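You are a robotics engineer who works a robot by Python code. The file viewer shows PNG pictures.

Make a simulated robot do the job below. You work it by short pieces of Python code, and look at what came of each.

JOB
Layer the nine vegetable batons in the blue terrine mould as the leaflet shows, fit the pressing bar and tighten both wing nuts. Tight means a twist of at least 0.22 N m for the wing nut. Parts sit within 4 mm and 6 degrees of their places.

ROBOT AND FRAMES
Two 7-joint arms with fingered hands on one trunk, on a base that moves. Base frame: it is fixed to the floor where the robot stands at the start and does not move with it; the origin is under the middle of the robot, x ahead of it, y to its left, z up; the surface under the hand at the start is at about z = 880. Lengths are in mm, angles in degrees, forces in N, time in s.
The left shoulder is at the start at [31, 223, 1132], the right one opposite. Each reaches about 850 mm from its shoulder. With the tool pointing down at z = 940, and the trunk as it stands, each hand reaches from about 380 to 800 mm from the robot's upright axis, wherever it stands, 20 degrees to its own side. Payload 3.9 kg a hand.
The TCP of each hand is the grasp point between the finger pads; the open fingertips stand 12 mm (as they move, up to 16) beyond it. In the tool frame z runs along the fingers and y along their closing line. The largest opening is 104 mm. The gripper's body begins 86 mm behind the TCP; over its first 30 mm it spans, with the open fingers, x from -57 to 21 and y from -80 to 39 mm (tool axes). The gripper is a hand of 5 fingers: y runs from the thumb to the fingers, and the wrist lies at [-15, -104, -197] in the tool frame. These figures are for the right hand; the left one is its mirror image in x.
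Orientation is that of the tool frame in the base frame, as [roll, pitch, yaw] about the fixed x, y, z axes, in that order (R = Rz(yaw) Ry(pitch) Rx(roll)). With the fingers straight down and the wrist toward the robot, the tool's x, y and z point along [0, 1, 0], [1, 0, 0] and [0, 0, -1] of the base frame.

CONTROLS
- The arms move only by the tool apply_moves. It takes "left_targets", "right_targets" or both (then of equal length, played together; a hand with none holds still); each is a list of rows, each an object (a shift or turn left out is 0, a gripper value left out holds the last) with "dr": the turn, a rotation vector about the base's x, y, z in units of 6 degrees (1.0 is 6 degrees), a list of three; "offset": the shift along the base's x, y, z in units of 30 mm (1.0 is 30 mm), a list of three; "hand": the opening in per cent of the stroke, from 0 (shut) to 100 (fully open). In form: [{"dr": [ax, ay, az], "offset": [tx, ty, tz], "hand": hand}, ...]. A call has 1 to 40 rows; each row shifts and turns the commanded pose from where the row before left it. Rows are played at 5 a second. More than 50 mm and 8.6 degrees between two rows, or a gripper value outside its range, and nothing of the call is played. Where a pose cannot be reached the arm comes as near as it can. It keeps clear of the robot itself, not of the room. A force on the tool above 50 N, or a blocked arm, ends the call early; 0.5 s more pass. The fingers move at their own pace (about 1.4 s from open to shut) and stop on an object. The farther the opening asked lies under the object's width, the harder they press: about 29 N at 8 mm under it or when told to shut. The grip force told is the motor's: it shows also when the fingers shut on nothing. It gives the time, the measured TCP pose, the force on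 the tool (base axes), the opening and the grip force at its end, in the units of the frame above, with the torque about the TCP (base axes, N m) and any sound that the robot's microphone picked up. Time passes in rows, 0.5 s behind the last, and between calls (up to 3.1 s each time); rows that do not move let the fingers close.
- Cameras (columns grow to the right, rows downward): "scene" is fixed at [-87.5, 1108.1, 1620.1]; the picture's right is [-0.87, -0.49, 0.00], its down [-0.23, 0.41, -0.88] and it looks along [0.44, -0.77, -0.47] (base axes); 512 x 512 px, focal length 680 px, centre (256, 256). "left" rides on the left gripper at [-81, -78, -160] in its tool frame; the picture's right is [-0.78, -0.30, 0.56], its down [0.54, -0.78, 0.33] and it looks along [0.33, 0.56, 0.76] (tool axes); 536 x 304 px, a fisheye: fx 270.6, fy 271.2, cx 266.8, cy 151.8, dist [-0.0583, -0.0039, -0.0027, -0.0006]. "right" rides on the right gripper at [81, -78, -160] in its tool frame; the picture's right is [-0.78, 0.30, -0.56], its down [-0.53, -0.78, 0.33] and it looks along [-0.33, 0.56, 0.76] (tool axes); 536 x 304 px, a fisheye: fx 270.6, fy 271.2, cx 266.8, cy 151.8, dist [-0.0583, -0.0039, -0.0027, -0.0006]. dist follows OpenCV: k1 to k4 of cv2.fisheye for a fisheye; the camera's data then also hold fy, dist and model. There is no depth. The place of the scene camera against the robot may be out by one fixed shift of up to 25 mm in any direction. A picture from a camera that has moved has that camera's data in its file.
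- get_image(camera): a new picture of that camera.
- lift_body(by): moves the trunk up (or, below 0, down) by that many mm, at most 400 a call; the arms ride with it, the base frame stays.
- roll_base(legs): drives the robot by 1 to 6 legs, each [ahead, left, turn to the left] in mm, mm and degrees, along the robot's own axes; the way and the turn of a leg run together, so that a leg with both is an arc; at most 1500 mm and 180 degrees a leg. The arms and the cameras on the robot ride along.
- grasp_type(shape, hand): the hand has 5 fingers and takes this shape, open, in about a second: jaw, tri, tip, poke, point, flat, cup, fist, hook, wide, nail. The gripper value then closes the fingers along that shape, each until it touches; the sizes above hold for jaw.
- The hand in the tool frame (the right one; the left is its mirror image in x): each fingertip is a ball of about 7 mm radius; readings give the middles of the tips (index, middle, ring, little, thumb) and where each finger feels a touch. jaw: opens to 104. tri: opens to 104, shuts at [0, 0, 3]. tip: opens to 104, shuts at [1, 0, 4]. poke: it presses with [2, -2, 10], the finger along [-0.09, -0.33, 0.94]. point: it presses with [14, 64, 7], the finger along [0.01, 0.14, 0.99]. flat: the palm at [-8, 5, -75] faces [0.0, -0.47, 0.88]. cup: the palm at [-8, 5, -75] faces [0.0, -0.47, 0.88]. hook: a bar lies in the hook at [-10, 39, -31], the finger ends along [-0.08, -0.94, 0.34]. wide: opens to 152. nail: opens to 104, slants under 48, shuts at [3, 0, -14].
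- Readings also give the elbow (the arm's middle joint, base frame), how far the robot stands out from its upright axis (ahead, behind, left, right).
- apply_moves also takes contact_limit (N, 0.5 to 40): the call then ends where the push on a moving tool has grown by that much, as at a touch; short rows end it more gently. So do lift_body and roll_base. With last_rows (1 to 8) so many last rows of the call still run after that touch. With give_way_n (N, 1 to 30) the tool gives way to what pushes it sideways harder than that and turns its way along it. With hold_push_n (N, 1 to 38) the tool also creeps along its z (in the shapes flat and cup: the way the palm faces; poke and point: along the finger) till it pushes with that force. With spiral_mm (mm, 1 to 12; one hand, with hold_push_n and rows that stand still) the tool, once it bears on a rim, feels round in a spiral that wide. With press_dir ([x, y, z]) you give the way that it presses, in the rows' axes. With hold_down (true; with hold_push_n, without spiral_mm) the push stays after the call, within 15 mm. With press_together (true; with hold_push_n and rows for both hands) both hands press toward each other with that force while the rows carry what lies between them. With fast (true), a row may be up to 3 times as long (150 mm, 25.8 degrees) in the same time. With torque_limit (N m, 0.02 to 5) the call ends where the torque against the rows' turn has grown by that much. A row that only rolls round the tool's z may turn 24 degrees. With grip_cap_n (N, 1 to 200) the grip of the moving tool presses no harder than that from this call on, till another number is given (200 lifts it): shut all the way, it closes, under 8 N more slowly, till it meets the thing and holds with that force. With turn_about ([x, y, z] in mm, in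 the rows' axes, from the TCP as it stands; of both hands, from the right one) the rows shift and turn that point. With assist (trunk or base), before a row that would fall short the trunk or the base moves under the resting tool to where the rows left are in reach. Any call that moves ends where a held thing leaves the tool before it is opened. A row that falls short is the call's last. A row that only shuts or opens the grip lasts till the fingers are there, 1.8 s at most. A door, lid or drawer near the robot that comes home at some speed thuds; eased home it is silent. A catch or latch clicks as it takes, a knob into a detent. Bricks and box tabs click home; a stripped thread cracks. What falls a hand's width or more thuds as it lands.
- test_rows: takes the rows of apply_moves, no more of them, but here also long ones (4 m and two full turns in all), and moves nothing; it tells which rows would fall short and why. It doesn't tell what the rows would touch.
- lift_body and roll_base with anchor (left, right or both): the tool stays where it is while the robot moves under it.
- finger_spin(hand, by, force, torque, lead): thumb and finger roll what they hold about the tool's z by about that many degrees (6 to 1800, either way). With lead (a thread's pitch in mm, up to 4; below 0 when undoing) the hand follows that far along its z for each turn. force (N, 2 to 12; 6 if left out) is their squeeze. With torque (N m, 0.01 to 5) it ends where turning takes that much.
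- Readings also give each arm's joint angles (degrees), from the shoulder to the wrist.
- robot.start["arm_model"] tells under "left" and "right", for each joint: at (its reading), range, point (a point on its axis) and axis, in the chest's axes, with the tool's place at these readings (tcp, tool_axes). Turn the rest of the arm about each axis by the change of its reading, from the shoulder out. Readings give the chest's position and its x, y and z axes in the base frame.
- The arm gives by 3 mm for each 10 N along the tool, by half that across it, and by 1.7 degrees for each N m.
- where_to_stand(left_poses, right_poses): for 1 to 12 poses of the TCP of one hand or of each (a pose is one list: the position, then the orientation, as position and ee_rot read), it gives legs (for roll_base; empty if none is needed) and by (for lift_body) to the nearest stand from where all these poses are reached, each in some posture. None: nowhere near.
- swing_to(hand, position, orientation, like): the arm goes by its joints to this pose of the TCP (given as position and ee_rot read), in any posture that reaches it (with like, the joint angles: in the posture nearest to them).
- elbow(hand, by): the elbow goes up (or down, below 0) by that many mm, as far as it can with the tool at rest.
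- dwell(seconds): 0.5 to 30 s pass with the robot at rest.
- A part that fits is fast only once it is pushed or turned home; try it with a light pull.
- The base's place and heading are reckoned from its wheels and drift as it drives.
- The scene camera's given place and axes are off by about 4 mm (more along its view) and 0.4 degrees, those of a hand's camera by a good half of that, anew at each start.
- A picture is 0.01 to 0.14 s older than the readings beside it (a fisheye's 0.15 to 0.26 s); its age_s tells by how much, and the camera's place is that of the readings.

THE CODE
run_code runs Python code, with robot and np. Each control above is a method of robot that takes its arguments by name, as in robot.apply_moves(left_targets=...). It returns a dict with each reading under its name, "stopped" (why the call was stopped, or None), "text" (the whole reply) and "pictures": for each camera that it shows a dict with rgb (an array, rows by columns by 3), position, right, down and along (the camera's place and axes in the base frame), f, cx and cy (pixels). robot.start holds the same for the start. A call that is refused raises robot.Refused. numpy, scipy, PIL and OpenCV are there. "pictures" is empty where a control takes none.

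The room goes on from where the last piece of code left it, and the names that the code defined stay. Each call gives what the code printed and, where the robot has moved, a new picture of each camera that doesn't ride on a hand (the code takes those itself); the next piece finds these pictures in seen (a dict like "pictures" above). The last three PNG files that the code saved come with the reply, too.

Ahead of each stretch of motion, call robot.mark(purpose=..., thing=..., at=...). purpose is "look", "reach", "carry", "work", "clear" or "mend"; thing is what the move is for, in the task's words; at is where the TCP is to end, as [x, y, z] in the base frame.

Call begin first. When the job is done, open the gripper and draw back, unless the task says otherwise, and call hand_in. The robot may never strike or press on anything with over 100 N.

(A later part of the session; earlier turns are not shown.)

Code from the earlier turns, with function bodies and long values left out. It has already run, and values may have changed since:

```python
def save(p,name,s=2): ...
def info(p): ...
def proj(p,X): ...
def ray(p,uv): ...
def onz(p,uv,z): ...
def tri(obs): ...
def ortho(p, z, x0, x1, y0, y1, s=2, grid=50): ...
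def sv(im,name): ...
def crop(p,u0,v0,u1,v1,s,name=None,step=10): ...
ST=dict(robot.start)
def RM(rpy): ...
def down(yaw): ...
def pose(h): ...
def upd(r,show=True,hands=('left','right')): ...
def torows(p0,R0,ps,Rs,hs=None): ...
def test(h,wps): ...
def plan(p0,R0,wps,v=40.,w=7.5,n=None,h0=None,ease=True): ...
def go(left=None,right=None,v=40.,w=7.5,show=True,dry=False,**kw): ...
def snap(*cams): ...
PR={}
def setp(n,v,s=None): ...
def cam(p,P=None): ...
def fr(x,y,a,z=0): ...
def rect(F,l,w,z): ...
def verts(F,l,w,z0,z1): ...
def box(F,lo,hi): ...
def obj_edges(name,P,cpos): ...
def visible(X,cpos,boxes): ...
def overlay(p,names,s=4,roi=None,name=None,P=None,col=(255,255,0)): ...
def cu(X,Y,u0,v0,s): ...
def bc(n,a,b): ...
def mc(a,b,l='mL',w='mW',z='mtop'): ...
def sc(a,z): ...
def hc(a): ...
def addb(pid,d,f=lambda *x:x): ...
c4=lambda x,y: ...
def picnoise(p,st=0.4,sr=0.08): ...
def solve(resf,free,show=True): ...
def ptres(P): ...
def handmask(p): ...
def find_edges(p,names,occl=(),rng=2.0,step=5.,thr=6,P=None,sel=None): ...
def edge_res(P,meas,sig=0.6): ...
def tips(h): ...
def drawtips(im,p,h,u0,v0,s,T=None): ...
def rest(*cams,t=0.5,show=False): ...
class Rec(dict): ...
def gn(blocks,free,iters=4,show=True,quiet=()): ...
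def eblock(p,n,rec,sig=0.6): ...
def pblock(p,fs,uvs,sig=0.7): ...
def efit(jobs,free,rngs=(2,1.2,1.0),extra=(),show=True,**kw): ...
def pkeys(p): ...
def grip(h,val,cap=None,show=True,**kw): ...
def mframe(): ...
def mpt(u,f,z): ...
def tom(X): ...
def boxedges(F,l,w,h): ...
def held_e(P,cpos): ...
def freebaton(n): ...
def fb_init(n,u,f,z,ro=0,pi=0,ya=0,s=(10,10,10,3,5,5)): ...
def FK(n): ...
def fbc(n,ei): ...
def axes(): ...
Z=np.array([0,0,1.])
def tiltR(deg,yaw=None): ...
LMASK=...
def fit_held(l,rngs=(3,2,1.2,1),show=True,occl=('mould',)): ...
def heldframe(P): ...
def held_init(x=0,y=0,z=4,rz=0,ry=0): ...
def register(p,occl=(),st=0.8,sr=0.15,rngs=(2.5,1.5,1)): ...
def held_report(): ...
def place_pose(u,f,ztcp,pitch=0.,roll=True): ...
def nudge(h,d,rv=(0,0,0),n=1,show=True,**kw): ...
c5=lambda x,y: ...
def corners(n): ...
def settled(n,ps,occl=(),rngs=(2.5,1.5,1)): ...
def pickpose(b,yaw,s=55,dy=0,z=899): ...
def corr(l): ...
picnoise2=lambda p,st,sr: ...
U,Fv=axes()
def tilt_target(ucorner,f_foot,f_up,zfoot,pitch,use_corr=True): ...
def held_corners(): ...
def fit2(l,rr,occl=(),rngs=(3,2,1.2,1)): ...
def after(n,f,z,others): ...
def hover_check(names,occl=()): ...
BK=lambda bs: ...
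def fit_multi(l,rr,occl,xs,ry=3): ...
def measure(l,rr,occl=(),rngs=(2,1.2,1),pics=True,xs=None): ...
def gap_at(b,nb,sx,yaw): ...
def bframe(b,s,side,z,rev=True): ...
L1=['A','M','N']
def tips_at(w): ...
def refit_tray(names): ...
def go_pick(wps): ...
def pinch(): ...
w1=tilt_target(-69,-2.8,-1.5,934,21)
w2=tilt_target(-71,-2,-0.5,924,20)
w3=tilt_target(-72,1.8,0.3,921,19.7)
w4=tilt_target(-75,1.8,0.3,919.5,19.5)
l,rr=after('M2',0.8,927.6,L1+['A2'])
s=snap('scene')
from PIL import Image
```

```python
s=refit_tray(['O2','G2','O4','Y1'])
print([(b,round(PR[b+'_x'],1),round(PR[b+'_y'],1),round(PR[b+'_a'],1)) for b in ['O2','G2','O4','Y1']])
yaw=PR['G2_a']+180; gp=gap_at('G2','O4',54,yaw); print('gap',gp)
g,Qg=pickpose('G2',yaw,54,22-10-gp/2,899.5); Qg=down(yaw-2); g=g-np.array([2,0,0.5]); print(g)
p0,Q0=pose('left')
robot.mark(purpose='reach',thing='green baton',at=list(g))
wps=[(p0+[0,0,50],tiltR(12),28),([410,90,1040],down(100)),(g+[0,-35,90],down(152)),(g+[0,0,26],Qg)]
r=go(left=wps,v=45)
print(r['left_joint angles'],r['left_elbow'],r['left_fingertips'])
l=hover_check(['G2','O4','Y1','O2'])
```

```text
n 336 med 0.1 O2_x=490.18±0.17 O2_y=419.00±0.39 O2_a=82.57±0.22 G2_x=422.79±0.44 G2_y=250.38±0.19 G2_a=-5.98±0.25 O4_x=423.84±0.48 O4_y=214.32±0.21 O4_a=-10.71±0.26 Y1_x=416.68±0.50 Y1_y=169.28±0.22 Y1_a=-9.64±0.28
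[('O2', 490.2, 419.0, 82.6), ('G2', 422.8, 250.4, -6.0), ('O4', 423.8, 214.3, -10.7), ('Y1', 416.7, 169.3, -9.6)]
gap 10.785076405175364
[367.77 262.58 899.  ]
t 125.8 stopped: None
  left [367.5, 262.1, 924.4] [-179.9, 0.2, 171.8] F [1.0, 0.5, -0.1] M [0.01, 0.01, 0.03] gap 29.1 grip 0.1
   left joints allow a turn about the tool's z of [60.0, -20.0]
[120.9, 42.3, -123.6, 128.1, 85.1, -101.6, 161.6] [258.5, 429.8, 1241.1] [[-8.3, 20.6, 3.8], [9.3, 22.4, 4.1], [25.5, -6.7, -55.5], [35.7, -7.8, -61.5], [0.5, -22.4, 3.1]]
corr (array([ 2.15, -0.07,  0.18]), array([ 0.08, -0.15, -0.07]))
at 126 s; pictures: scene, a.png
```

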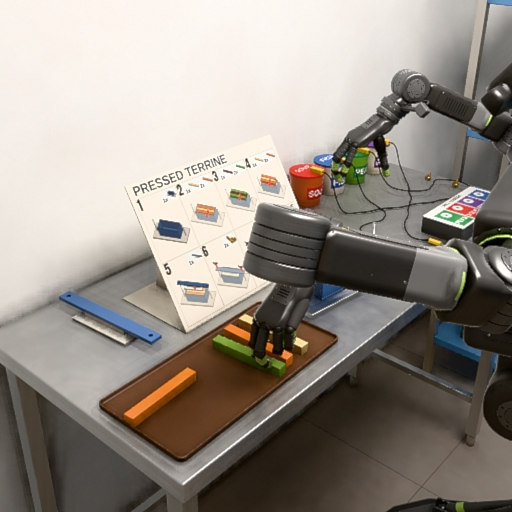

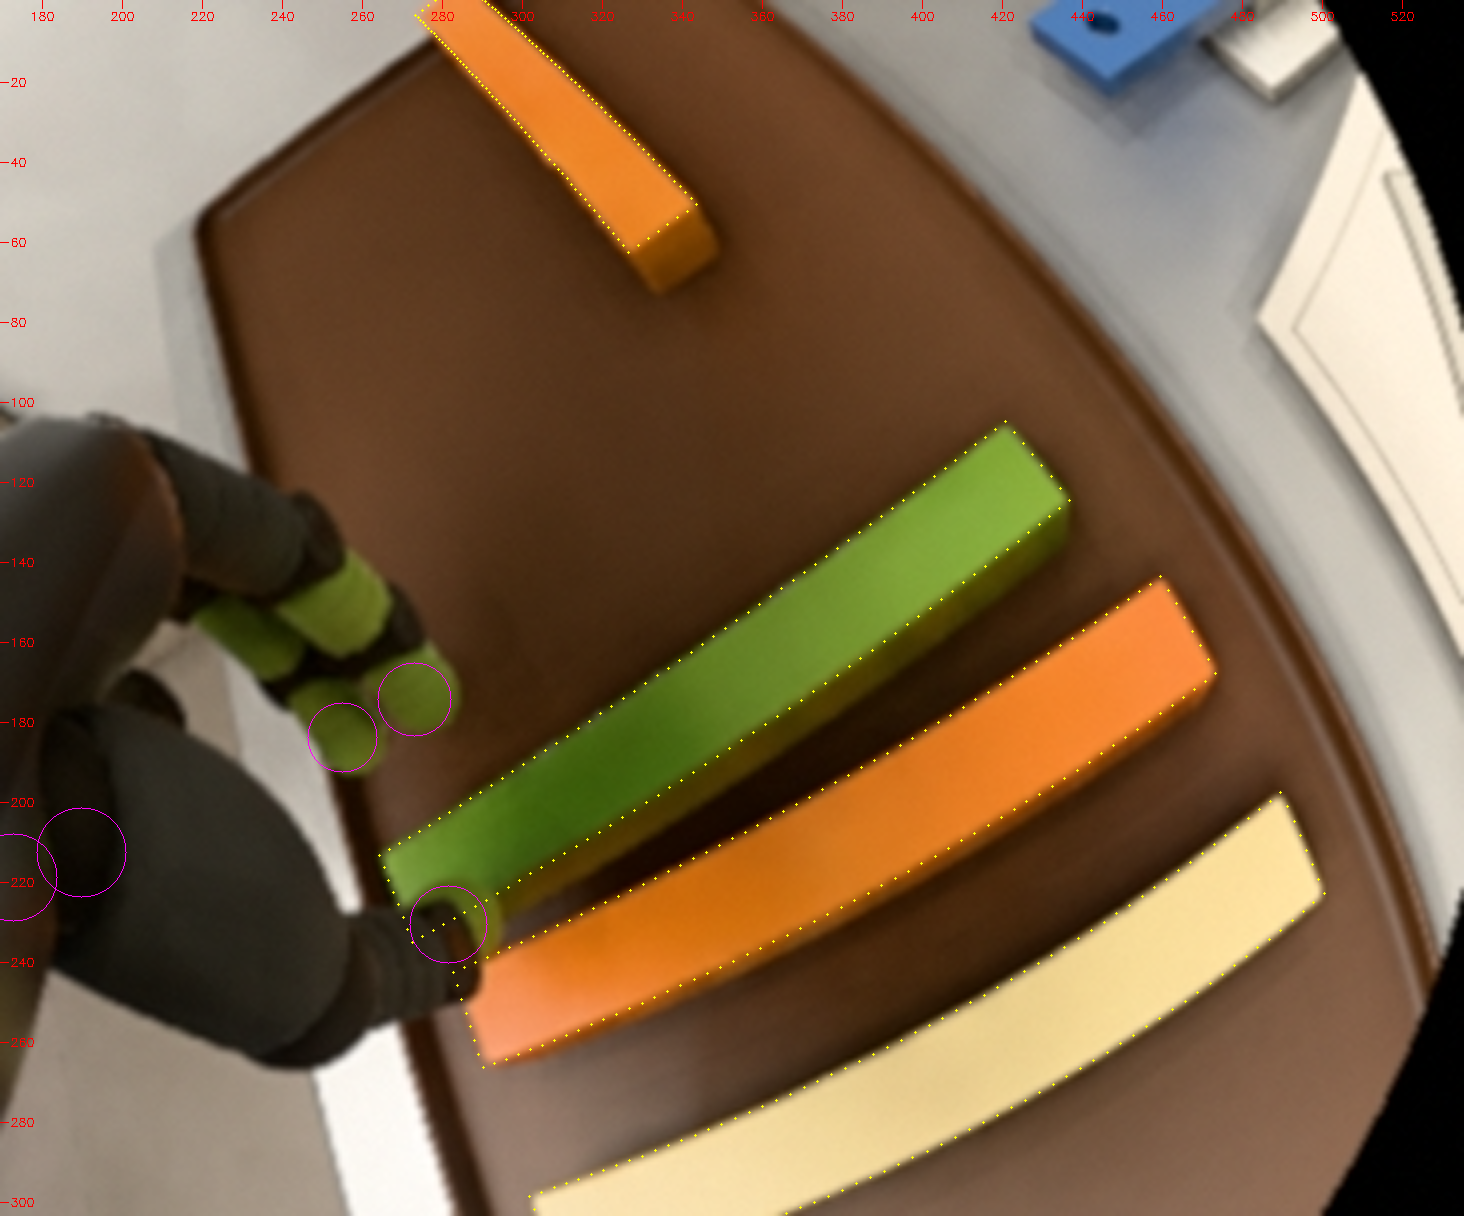

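```python
dcorr=corr(l)[0]; p0,Q0=pose('left'); thumb=np.array(ST['left_fingertips'][4])
tp,ny=bframe('G2',54,-10-gp/2-0.3,909.0)
p1=tp-Q0.apply(thumb)-dcorr; print(p1)
r=go(left=[(p1+[0,0,5],Q0),(p1,Q0)],v=8,contact_limit=1.8)
print(tips('left')[4]+dcorr,tp)
```

```text
[369.02 262.56 911.88]
t 127.3 stopped: None
  left [369.1, 263.8, 913.3] [-179.9, 0.2, 171.8] F [0.1, -0.9, -0.3] M [0.01, 0.01, 0.0] gap 29.1 grip 0.1
   left joints allow a turn about the tool's z of [320.0, -20.0]
[367.57 241.63 910.42] [367.45 240.4  909.  ]
at 127 s; pictures: scene
```

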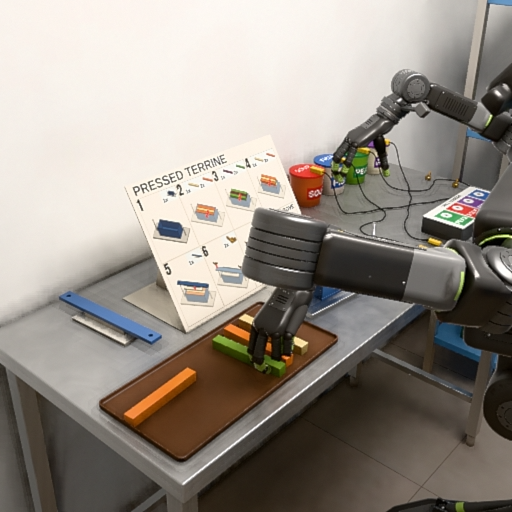

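```python
seq=[(0.5,-2,0),(3.5,-1.5,-1),(4.7,-0.9,-1.5),(-3,-1.7,-0.5),(-0.5,-4.2,0),(0,-3.7,0)]
rows=[{'offset':list((a*ny+b*Z)/30),'dr':[0,0,c/6]} for a,b,c in seq]
r=upd(robot.apply_moves(left_targets=rows,contact_limit=4),hands=('left',))
l=rest('left',show=True); l['maskpoly']=LMASK; picnoise(l,1.2,0.15)
efit([(l,['O2','O4','Y1'])],pkeys(l),rngs=(4,2.5,1.5,1),show=False); print('corr',corr(l))
sv(drawtips(overlay(l,['O2','G2','O4','Y1'],4,(170,0,536,304)),dict(l,id=-1),'left',170,0,4),'a.png')
```

```text
t 128.9 stopped: None
  left [368.3, 267.1, 899.6] [-179.9, 0.0, 168.8] F [-0.4, 0.0, 0.3] M [-0.05, -0.03, 0.02] gap 27.0 grip 0.0
   left joints allow a turn about the tool's z of [320.0, -20.0]
t 129.4 stopped: None
  left [368.2, 266.9, 899.6] [-179.9, 0.0, 168.8] F [0.0, -0.1, -0.1] M [0.0, 0.02, 0.01] gap 27.0 grip 0.0
  right [430.8, -295.5, 1053.0] [180.0, -0.3, 134.9] F [-1.0, 0.8, 0.2] M [0.0, 0.0, 0.02] gap 103.9 grip 0.0
   left_mean force [0.09, 0.22, -0.01]
   right_mean force [0.04, -0.01, 0.24]
corr (array([1.85, 0.48, 1.63]), array([-0.08, -0.05, -0.01]))
at 129 s; pictures: scene, a.png
```

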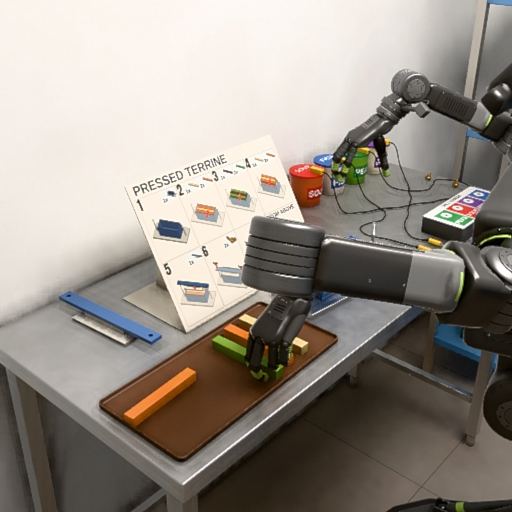

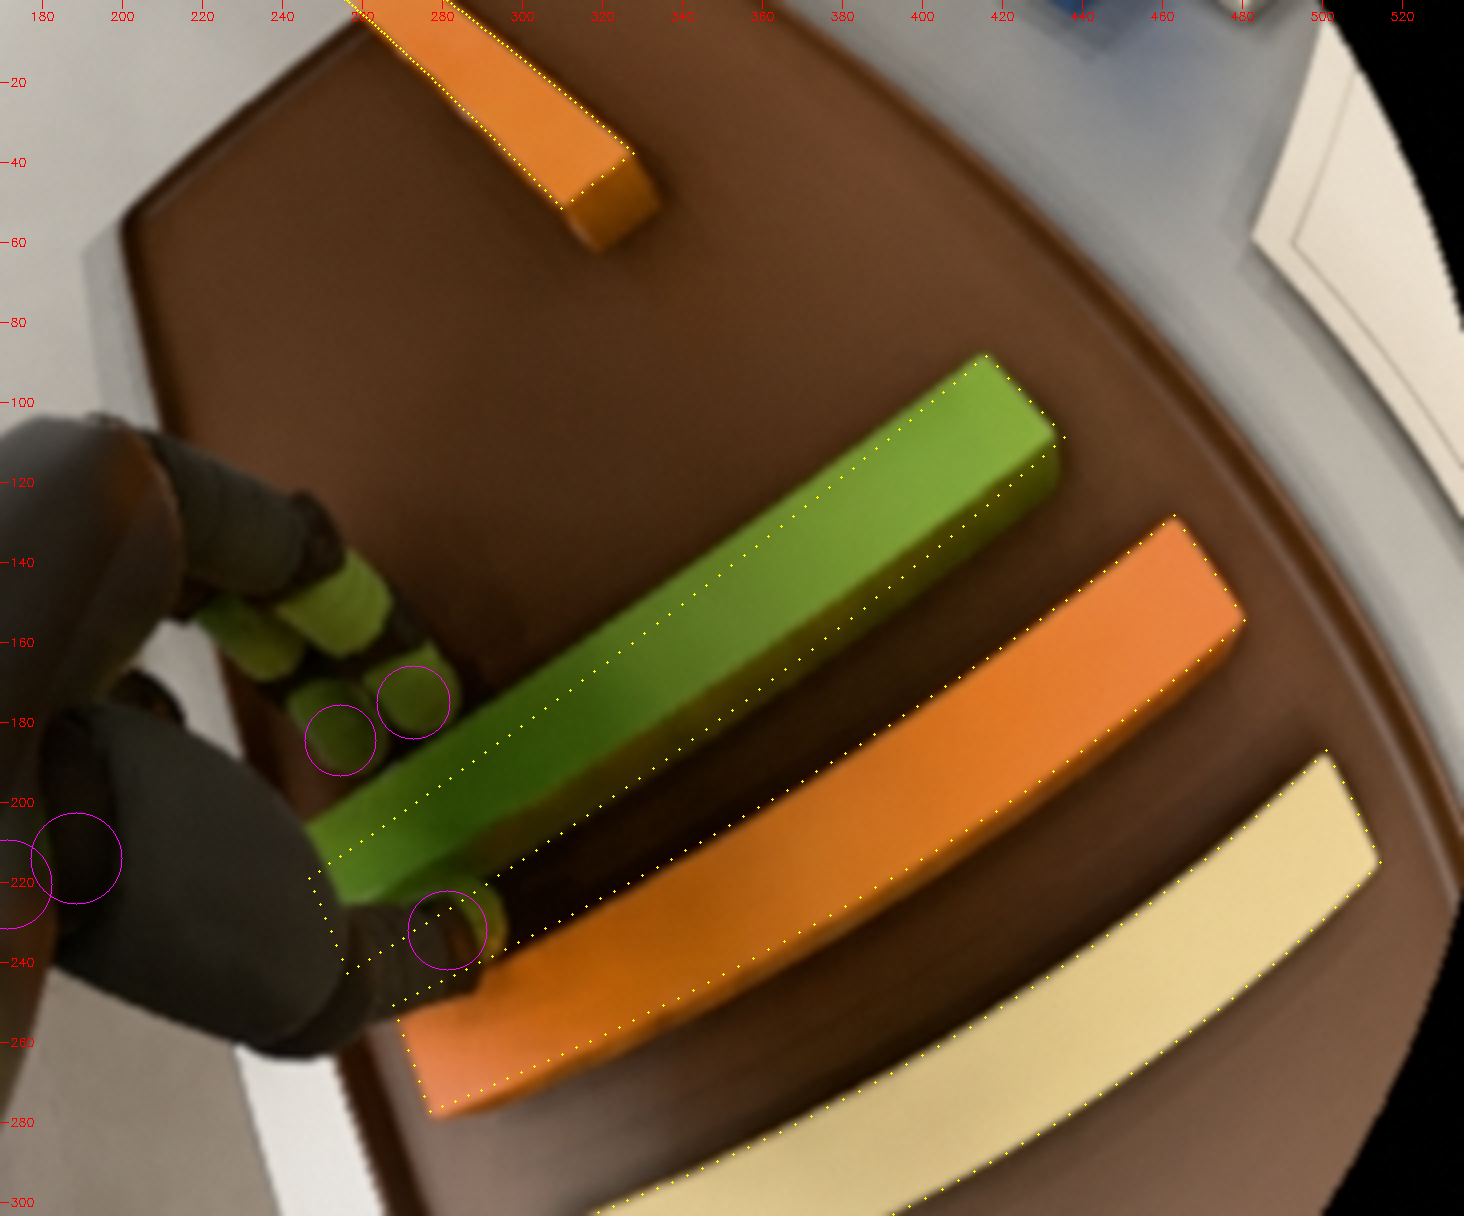

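```python
pinch()
held_init(-54,-0.5,5,0,3.5)
pa,Qa=tilt_target(-66,-16.5,-18,943,22,False); print(tom(pa),Qa.as_euler('xyz',degrees=True))
p0,Q0=pose('left')
robot.mark(purpose='carry',thing='green baton',at=list(mpt(45,-21,977)))
wps=[(p0+[0,0,45],Q0),([375,235,1020],down(138)),([392,120,1052],down(95)),(mpt(75,-16,1046),tiltR(4,73)),(pa+[0,0,16],tiltR(13)),(pa,Qa)]
r=go(left=wps,w=7)
l,rr=rest('left','right',show=True)
L2=['A2','M2']
measure(l,rr,L1+L2,xs=(-51,-54,-57))
```

```text
t 130.8 stopped: None
  left [368.2, 266.9, 899.5] [-179.9, 0.0, 168.8] F [0.0, 0.2, 0.0] M [-0.03, 0.0, -0.02] gap 13.3 grip 15.2
   left_mean force [0.07, 0.21, -0.11]
   left_touch [[-7.7, 10.5, 4.3], [9.4, 10.3, 4.0], None, None, [0.1, -9.8, 2.9]]
   right_mean force [0.08, -0.09, -0.1]
   left joints allow a turn about the tool's z of [320.0, -20.0]
  tips [[-8.1, 14.3, 4.2], [9.1, 15.5, 3.5], [25.0, -7.2, -60.8], [36.4, -7.0, -66.4], [0.2, -15.1, 3.3]]
[  55.77  -17.27 1005.34] [180.   -18.5   71.67]
t 134.9 stopped: None
  left [397.8, -17.9, 1005.4] [180.0, -18.4, 71.4] F [0.9, 0.0, -1.2] M [0.03, -0.01, -0.02] gap 14.4 grip 14.6
   left_touch [[-8.3, 8.6, 3.9], [9.2, 8.9, 2.8], None, None, [0.6, -10.8, 3.3]]
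   left joints allow a turn about the tool's z of [190.0, -100.0]
t 135.4 stopped: None
  left [398.5, -19.2, 1005.5] [180.0, -18.3, 71.4] F [-0.1, 0.4, -0.3] M [0.04, -0.04, 0.01] gap 14.6 grip 14.6
  right [430.9, -295.9, 1052.8] [180.0, -0.3, 134.9] F [0.2, -0.3, 0.3] M [-0.02, 0.01, 0.01] gap 103.9 grip 0.0
   left_mean force [-0.11, 0.38, -0.69]
   left_touch [[-7.8, 9.0, 3.9], [9.4, 8.8, 2.9], None, None, [-0.5, -11.4, 2.5]]
   right_mean force [-0.07, -0.25, 0.12]
 reg left [ 0.95  0.   -0.08  0.18 -0.21 -0.14]
 reg right [-0.29  0.28 -0.29 -0.2   0.06 -0.06]
 tcp corr (u,f,z) [-0.53  0.4  -0.2 ]
n 221 med 0.111 h_x=-50.87±0.14 h_y=0.95±0.18 h_z=6.15±0.43 h_rx=-1.30±0.26 h_ry=3.29±0.30 h_rz=0.15±0.12
 held centre(u,f,z) [ 10.7  -13.01 980.72] ends [  80.42  -13.4  1008.36] [-59.02 -12.62 953.08] roll(far side up) 1.5
  foot: top corner u -62.7, bottom edge u -55.3 z 943.7, f -12.4 | upper: bottom edge u 84.1 z 999.0 f -13.1
at 135 s; pictures: scene, a.png, b.png
```

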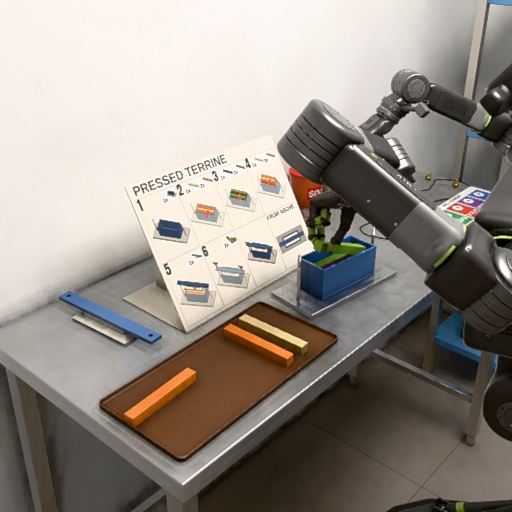

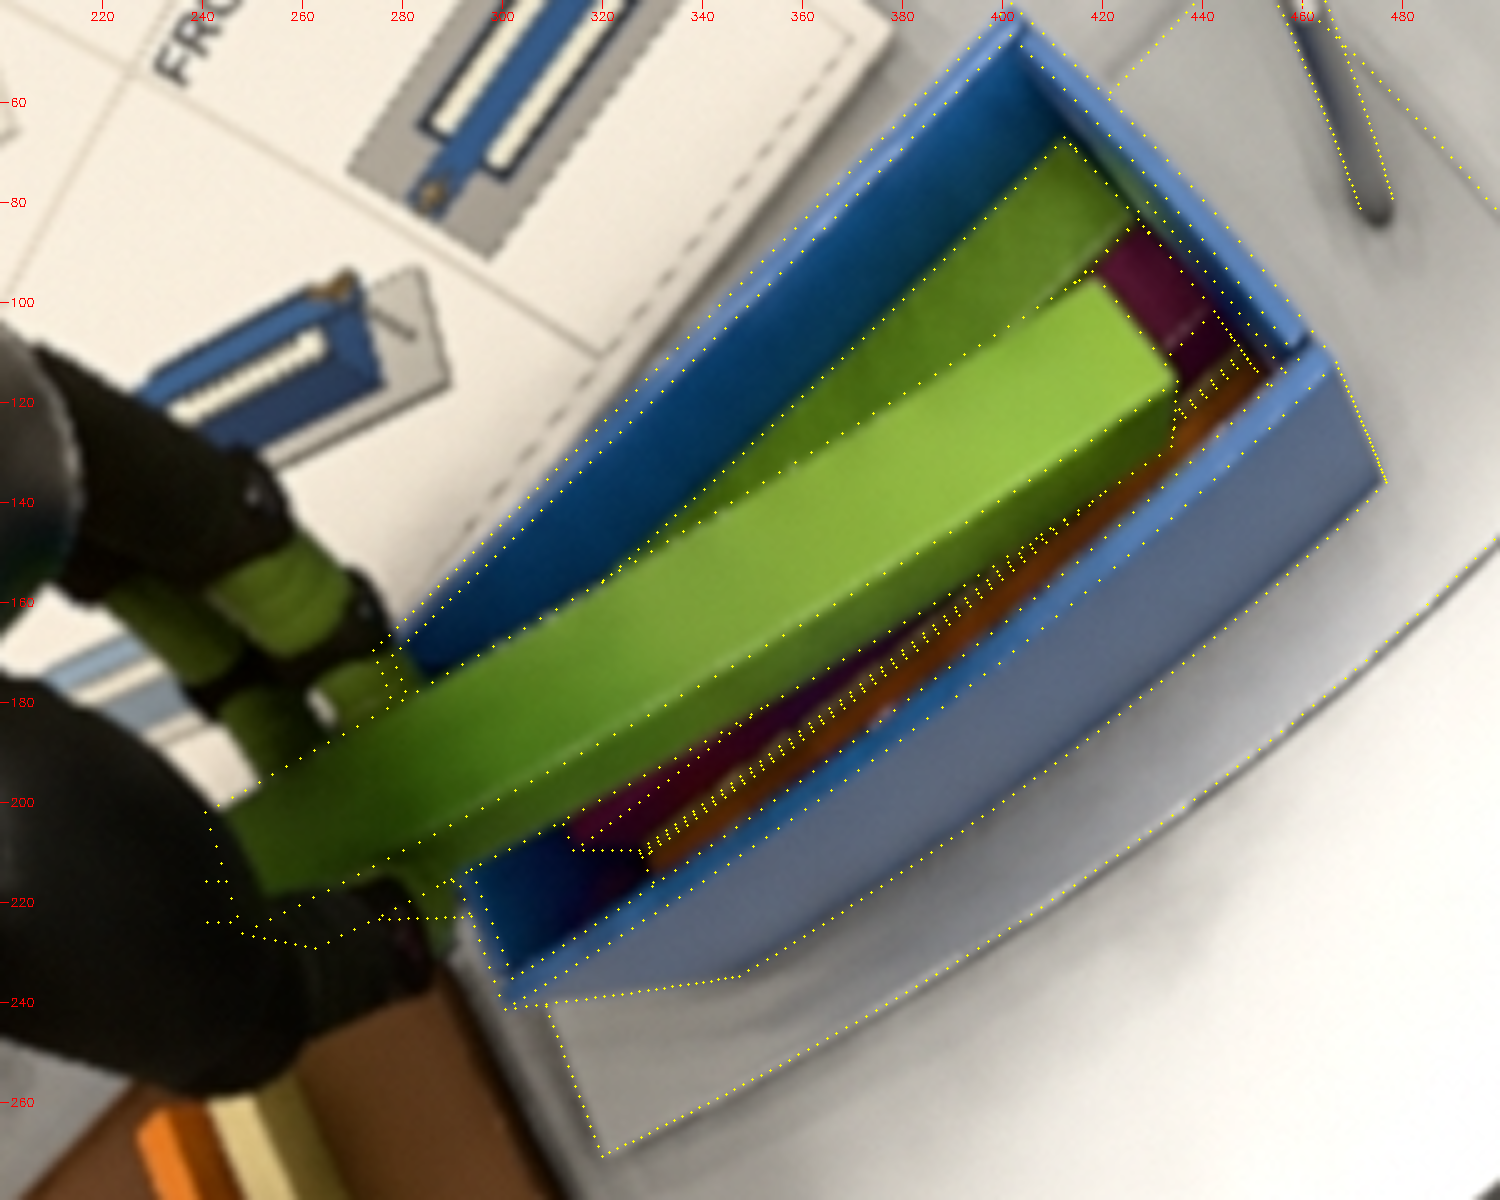

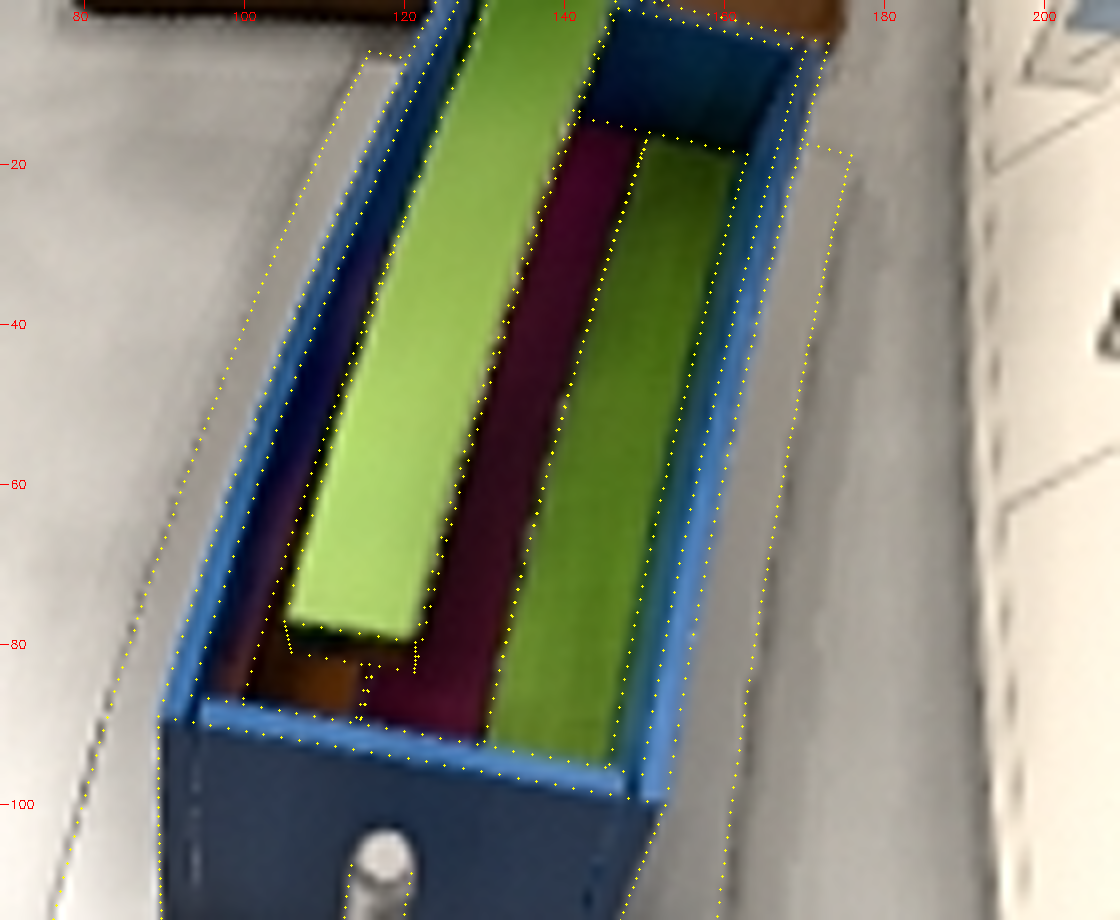

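```python
w1=tilt_target(-65,-21.8,-19.8,940.5,22); w2=tilt_target(-69,-22.3,-20.0,929,22.2); w3=tilt_target(-75,-22.3,-20.2,920,22.3)
print(tom(w3[0]),tips_at(w3))
robot.mark(purpose='carry',thing='green baton',at=list(w3[0]))
r=go(left=[w1,w2,w3],v=8,contact_limit=3)
l,rr=rest('left','right',show=True)
measure(l,rr,L1+L2,rngs=(4,3,2,1.2,1)); print(tom(tips('left'))[[0,1,4]])
```

```text
[ 43.78 -21.78 983.05] [[ 37.42  -7.68 976.08]
 [ 53.71  -7.34 982.84]
 [ 44.72 -37.84 980.9 ]]
t 137.2 stopped: None
  left [388.2, -28.6, 980.8] [-178.7, -18.8, 70.8] F [1.3, 1.5, 0.0] M [0.02, -0.02, 0.02] gap 14.3 grip 14.6
   left_touch [[-9.4, 10.2, 4.3], [7.6, 10.2, 2.8], None, None, [-0.4, -9.8, 2.9]]
   left joints allow a turn about the tool's z of [190.0, -90.0]
t 137.7 stopped: None
  left [388.2, -28.8, 980.9] [-178.6, -18.8, 70.8] F [1.4, 2.7, 0.2] M [0.04, -0.02, 0.03] gap 14.3 grip 14.7
  right [431.1, -295.6, 1052.8] [180.0, -0.3, 134.9] F [-0.2, -0.1, -0.1] M [0.03, 0.0, -0.01] gap 103.9 grip 0.0
   left_mean force [1.19, 1.62, 0.57]
   left_touch [[-9.4, 9.7, 4.5], [8.6, 10.9, 2.4], None, None, [-0.5, -9.8, 4.1]]
   right_mean force [-0.15, 0.16, -0.09]
 reg left [-0.44 -0.69  0.33  0.19 -0.04 -0.06]
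 reg right [-0.06  0.5  -0.38 -0.14  0.05 -0.07]
 tcp corr (u,f,z) [-0.25  1.45  0.3 ]
n 162 med 0.15 h_x=-50.52±0.24 h_y=-0.75±0.19 h_z=4.56±0.38 h_rx=0.88±0.65 h_ry=2.41±0.33 h_rz=0.29±0.14
 held centre(u,f,z) [ -1.75 -21.23 958.67] ends [ 68.19 -20.39 985.73] [-71.69 -22.07 931.61] roll(far side up) -2.1
  foot: top corner u -75.3, bottom edge u -68.1 z 922.2, f -22.4 | upper: bottom edge u 71.8 z 976.4 f -20.7
[[ 37.06  -8.31 973.94]
 [ 53.28  -7.02 979.96]
 [ 45.57 -36.53 978.8 ]]
at 138 s; pictures: scene, a.png, b.png
```

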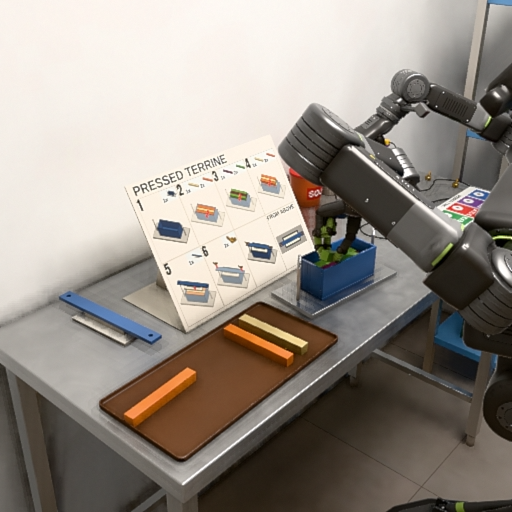

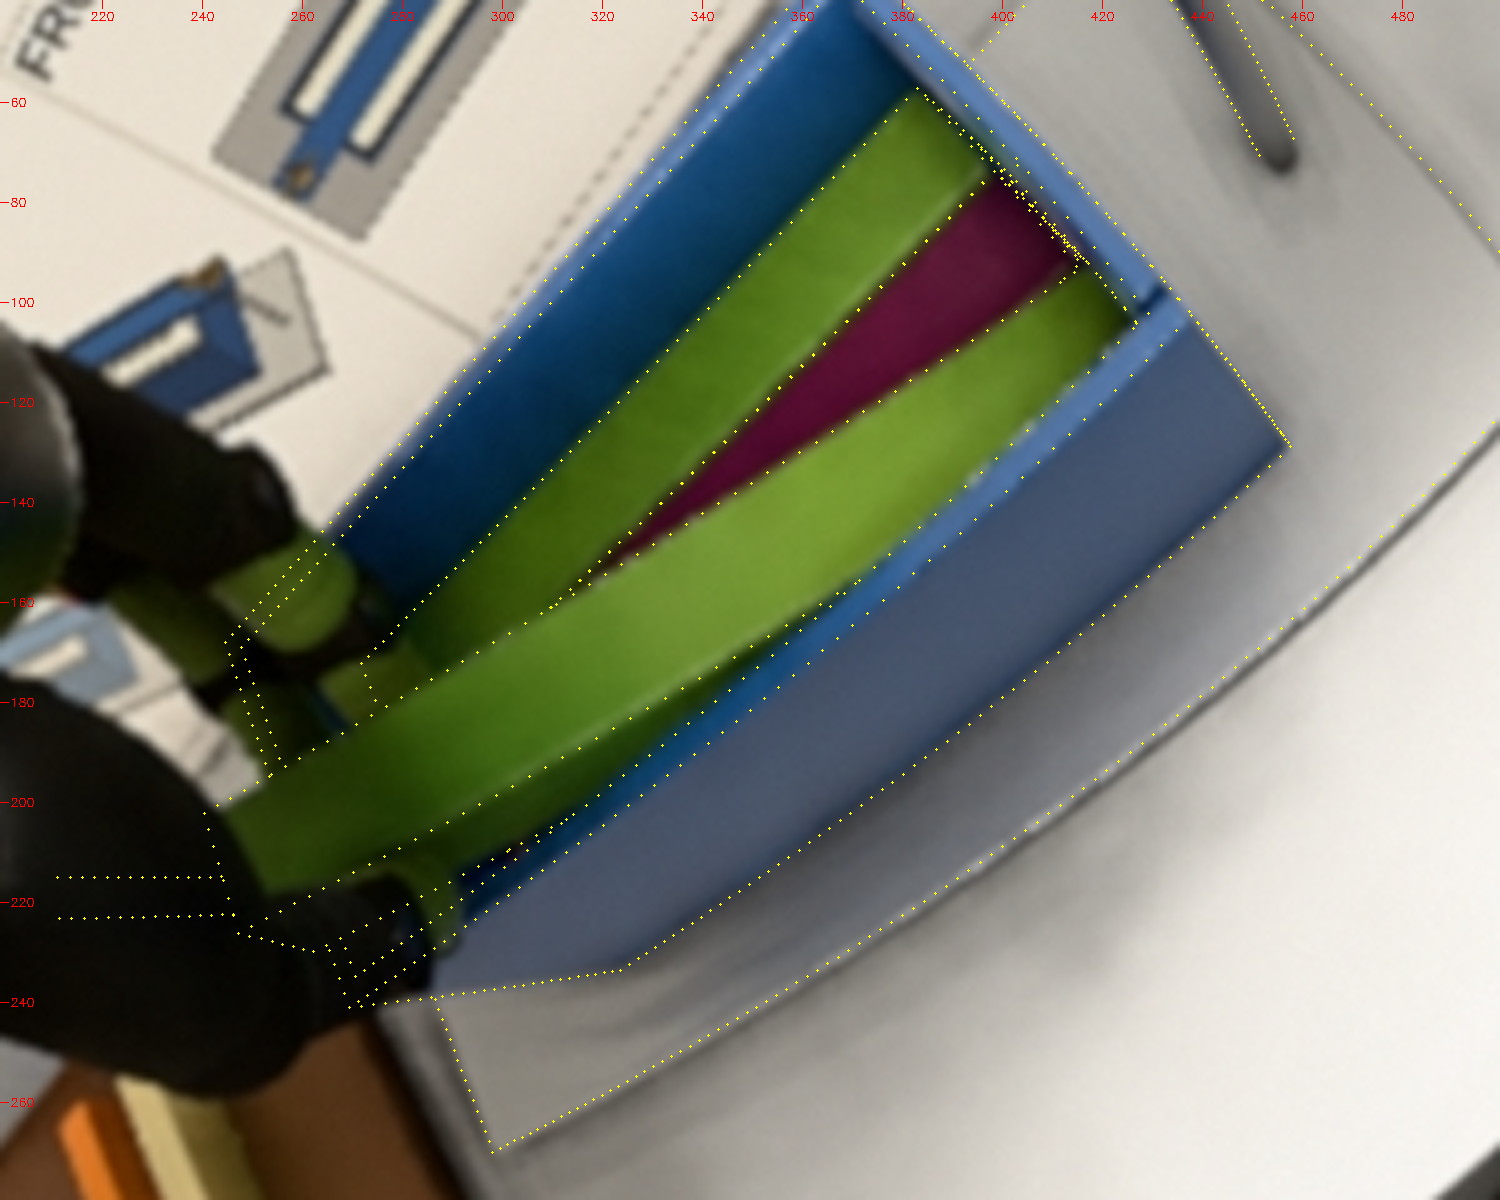

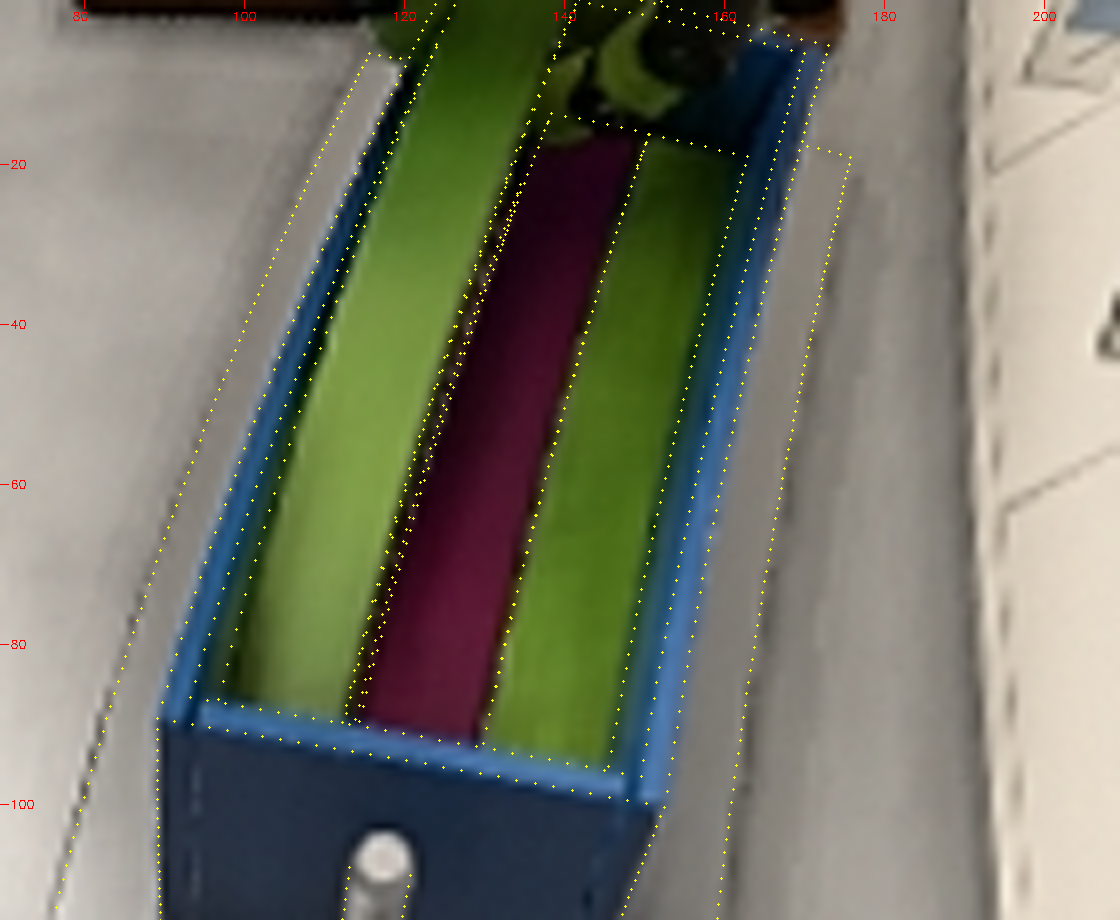

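```python
r=nudge('left',0.3*U+0.2*Fv-3.2*Z,contact_limit=3)
robot.mark(purpose='clear',thing='green baton',at=list(pose('left')[0]))
r=grip('left',28)
l,rr=after('N2',-21,927.6,L1+L2)
```

```text
t 138.4 stopped: None
  left [388.6, -27.5, 978.8] [-178.5, -19.0, 70.7] F [1.0, 3.3, 0.4] M [0.01, -0.02, 0.06] gap 13.9 grip 15.1
   left_touch [[-8.5, 9.9, 4.4], [8.2, 10.1, 4.3], None, None, [-0.3, -10.5, 2.4]]
   left joints allow a turn about the tool's z of [190.0, -90.0]
t 140.1 stopped: None
  left [387.1, -28.6, 977.0] [-178.6, -18.9, 70.6] F [-0.4, 0.3, 0.0] M [0.0, -0.01, -0.01] gap 26.2 grip 0.2
   left_mean force [0.54, 0.96, 0.03]
   right_mean force [0.06, -0.1, 0.01]
   left joints allow a turn about the tool's z of [190.0, -90.0]
  tips [[-9.6, 21.3, 4.3], [8.3, 22.1, 4.1], [25.1, -7.1, -54.8], [36.4, -7.9, -62.5], [-0.4, -22.6, 3.9]]
t 140.6 stopped: None
  left [387.1, -28.6, 977.1] [-178.6, -18.9, 70.6] F [-0.6, 0.5, -0.4] M [-0.01, 0.01, 0.01] gap 26.2 grip 0.0
  right [430.9, -295.9, 1052.8] [180.0, -0.3, 134.9] F [-0.9, 0.5, 0.2] M [0.0, 0.0, -0.02] gap 103.9 grip 0.1
   left_mean force [0.29, -0.18, -0.38]
   right_mean force [0.06, 0.2, -0.03]
 reg left [-0.2   0.28  0.58  0.27 -0.14 -0.16]
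 reg right [-0.22  0.17 -0.24 -0.2   0.05 -0.07]
at 141 s; pictures: scene, a.png, b.png
```

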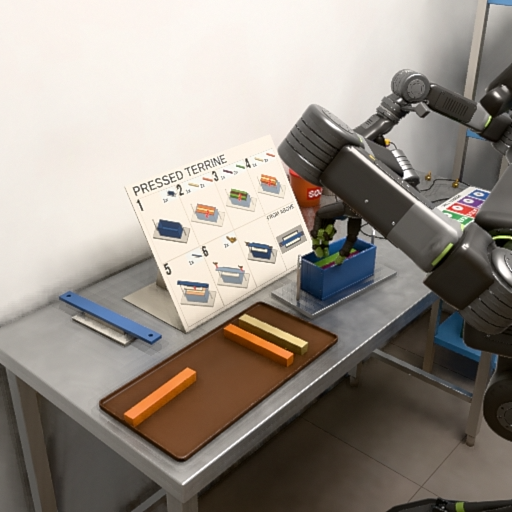

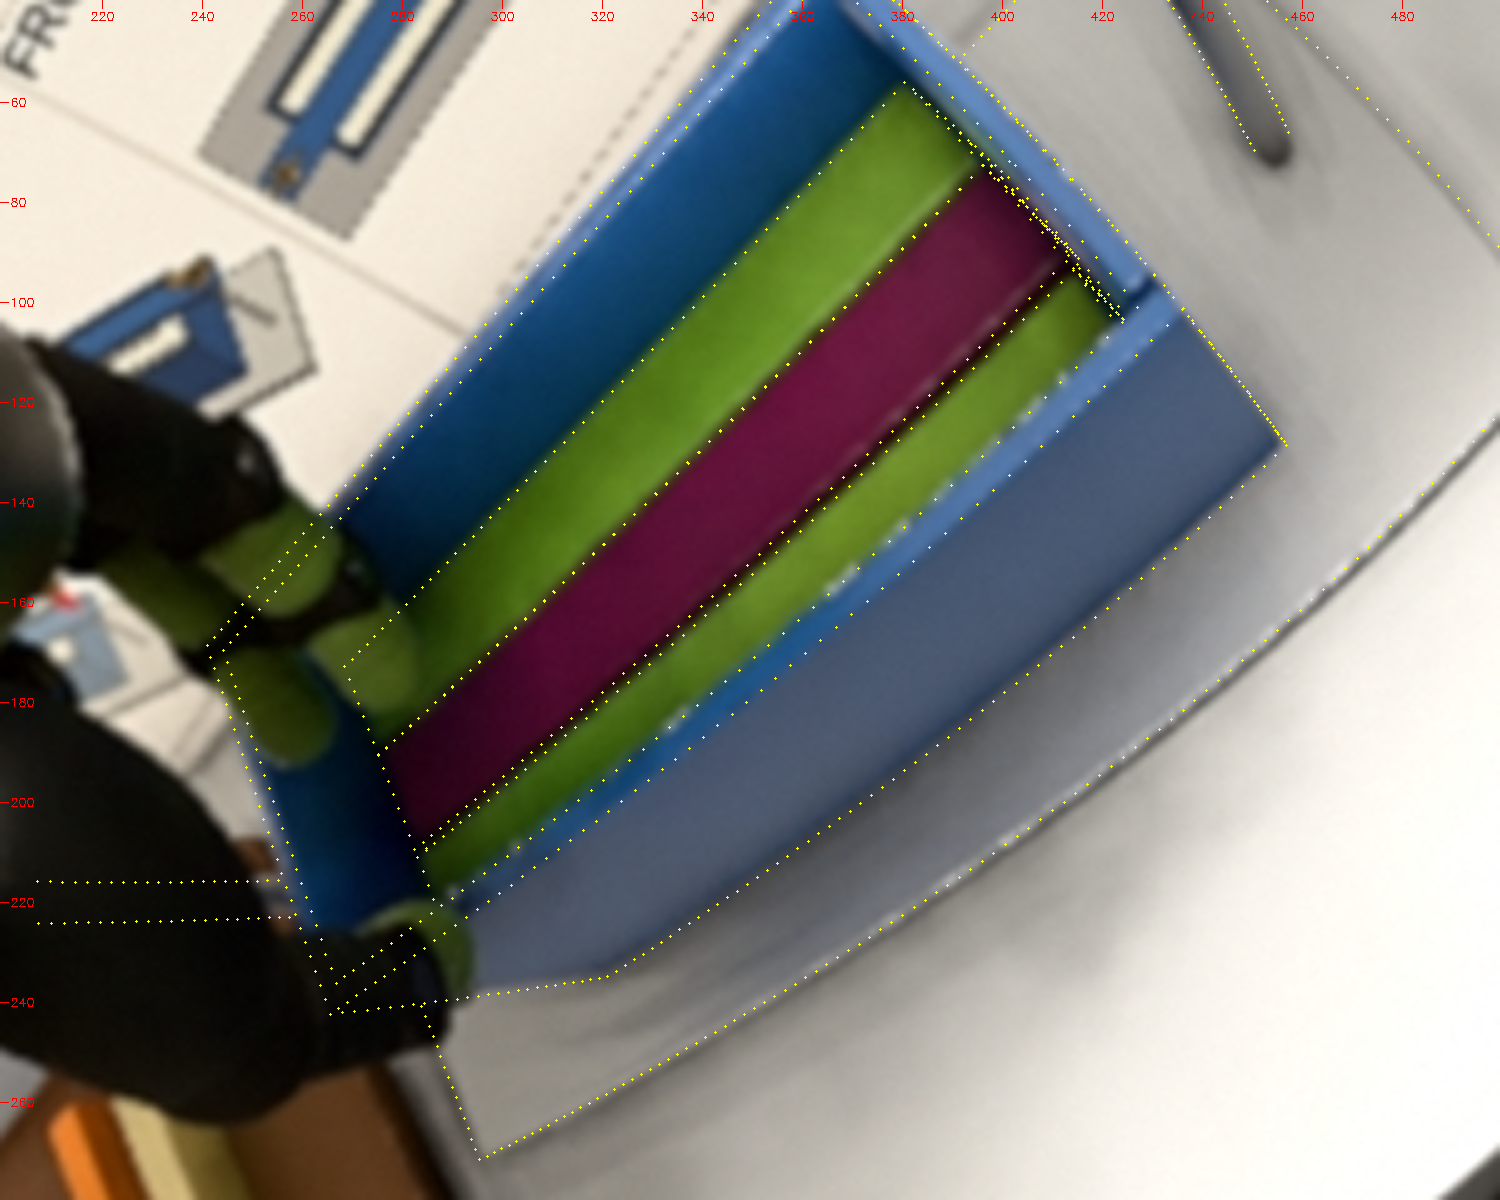

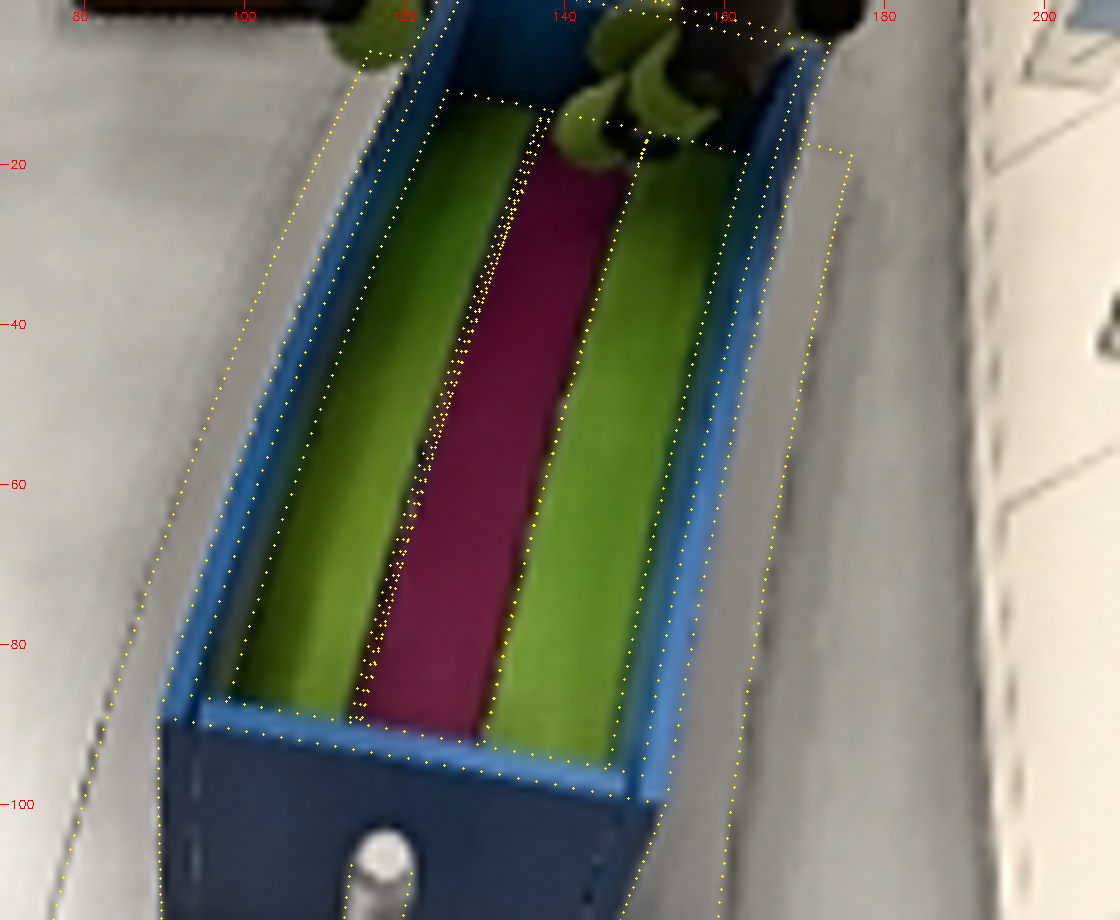

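```python
L2=['A2','M2','N2']
s=refit_tray(['O2','O4','Y1'])
yaw=PR['O4_a']+180; print('gap',gap_at('O4','Y1',54,yaw))
g,Qg=pickpose('O4',yaw,54,0.5,900); g=g-np.array([2,0,0.5]); print(g)
p0,Q0=pose('left')
robot.mark(purpose='reach',thing='orange baton',at=list(g))
wps=[(p0+[0,0,48],tiltR(12),29),([402,85,1040],down(100)),(g+[0,-28,90],down(150)),(g+[0,0,34],Qg),(g+[0,0,12],Qg),(g,Qg)]
r=go_pick(wps)
pinch()
held_init(-53,-0.3,4.8,0,3.2)
pa,Qa=tilt_target(-66,16,17.5,957,12,False); print(tom(pa),Qa.as_euler('xyz',degrees=True))
p0,Q0=pose('left')
robot.mark(purpose='carry',thing='orange baton',at=list(mpt(50,21,978)))
wps=[(p0+[0,0,45],Q0),([385,210,1020],down(138)),([405,115,1052],down(95)),(mpt(75,12,1046),tiltR(2,73)),(pa+[0,0,18],tiltR(6)),(pa,Qa)]
r=go(left=wps,w=7)
l,rr=rest('left','right',show=True,t=0.7)
measure(l,rr,L2,xs=(-50,-53,-56))
```

```text
n 252 med 0.1 O2_x=490.18±0.17 O2_y=418.93±0.39 O2_a=82.59±0.22 O4_x=423.71±0.46 O4_y=213.04±0.21 O4_a=-9.73±0.26 Y1_x=416.69±0.50 Y1_y=169.29±0.22 Y1_a=-9.59±0.28
gap 24.439325684830855
[368.57 222.66 899.5 ]
t 144.9 stopped: None
  left [369.3, 223.2, 900.4] [-179.8, -0.2, 170.3] F [0.3, 0.2, -0.1] M [-0.02, 0.0, 0.02] gap 26.2 grip 0.0
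   left joints allow a turn about the tool's z of [330.0, -20.0]
t 146.5 stopped: None
  left [369.3, 223.3, 900.5] [-179.8, -0.2, 170.4] F [-0.4, 0.1, -0.4] M [-0.01, -0.02, 0.02] gap 15.1 grip 14.9
   left_mean force [-0.21, 0.15, -0.1]
   left_touch [[-8.8, 9.7, 4.0], [8.2, 10.6, 3.9], None, None, [0.9, -8.9, 3.1]]
   right_mean force [-0.07, 0.09, -0.07]
   left joints allow a turn about the tool's z of [330.0, -20.0]
  tips [[-7.3, 14.2, 4.5], [8.3, 14.6, 4.4], [23.4, -6.6, -62.6], [36.6, -8.2, -66.8], [1.7, -15.3, 2.6]]
[ 60.54  17.57 998.14] [180.    -8.8   70.47]
t 150.6 stopped: None
  left [428.4, -25.7, 998.6] [179.8, -8.7, 70.6] F [-0.3, -0.4, -1.4] M [0.0, -0.05, 0.03] gap 15.0 grip 15.3
   left_touch [[-8.5, 10.1, 4.2], [9.4, 10.0, 3.5], None, None, [1.2, -10.3, 3.1]]
   left joints allow a turn about the tool's z of [210.0, -120.0]
t 151.3 stopped: None
  left [428.6, -25.8, 998.6] [179.9, -8.7, 70.6] F [-0.4, -0.5, -1.1] M [0.02, -0.03, 0.01] gap 15.0 grip 14.9
  right [431.0, -295.8, 1052.8] [180.0, -0.3, 134.9] F [-0.2, 0.0, -0.5] M [0.02, 0.01, -0.02] gap 103.9 grip 0.1
   left_mean force [-0.03, -0.39, -0.49]
   left_touch [[-7.8, 9.6, 3.9], [8.8, 9.8, 4.2], None, None, [1.1, -9.5, 3.0]]
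   right_mean force [-0.02, 0.05, 0.1]
 reg left [-1.23 -0.8   0.69  0.11 -0.03  0.1 ]
 reg right [ 0.03  0.05 -0.16 -0.25  0.01 -0.07]
 tcp corr (u,f,z) [0.62 1.76 0.7 ]
n 210 med 0.11 h_x=-54.40±0.13 h_y=0.90±0.19 h_z=4.43±0.50 h_rx=-1.20±0.25 h_ry=3.78±0.29 h_rz=0.94±0.11
 held centre(u,f,z) [  8.3   17.25 983.11] ends [ 81.48  19.17 999.39] [-64.89  15.33 966.83] roll(far side up) 1.2
  foot: top corner u -67.1, bottom edge u -62.7 z 957.0, f 15.6 | upper: bottom edge u 83.7 z 989.6 f 19.4
at 151 s; pictures: scene, a.png, b.png
```

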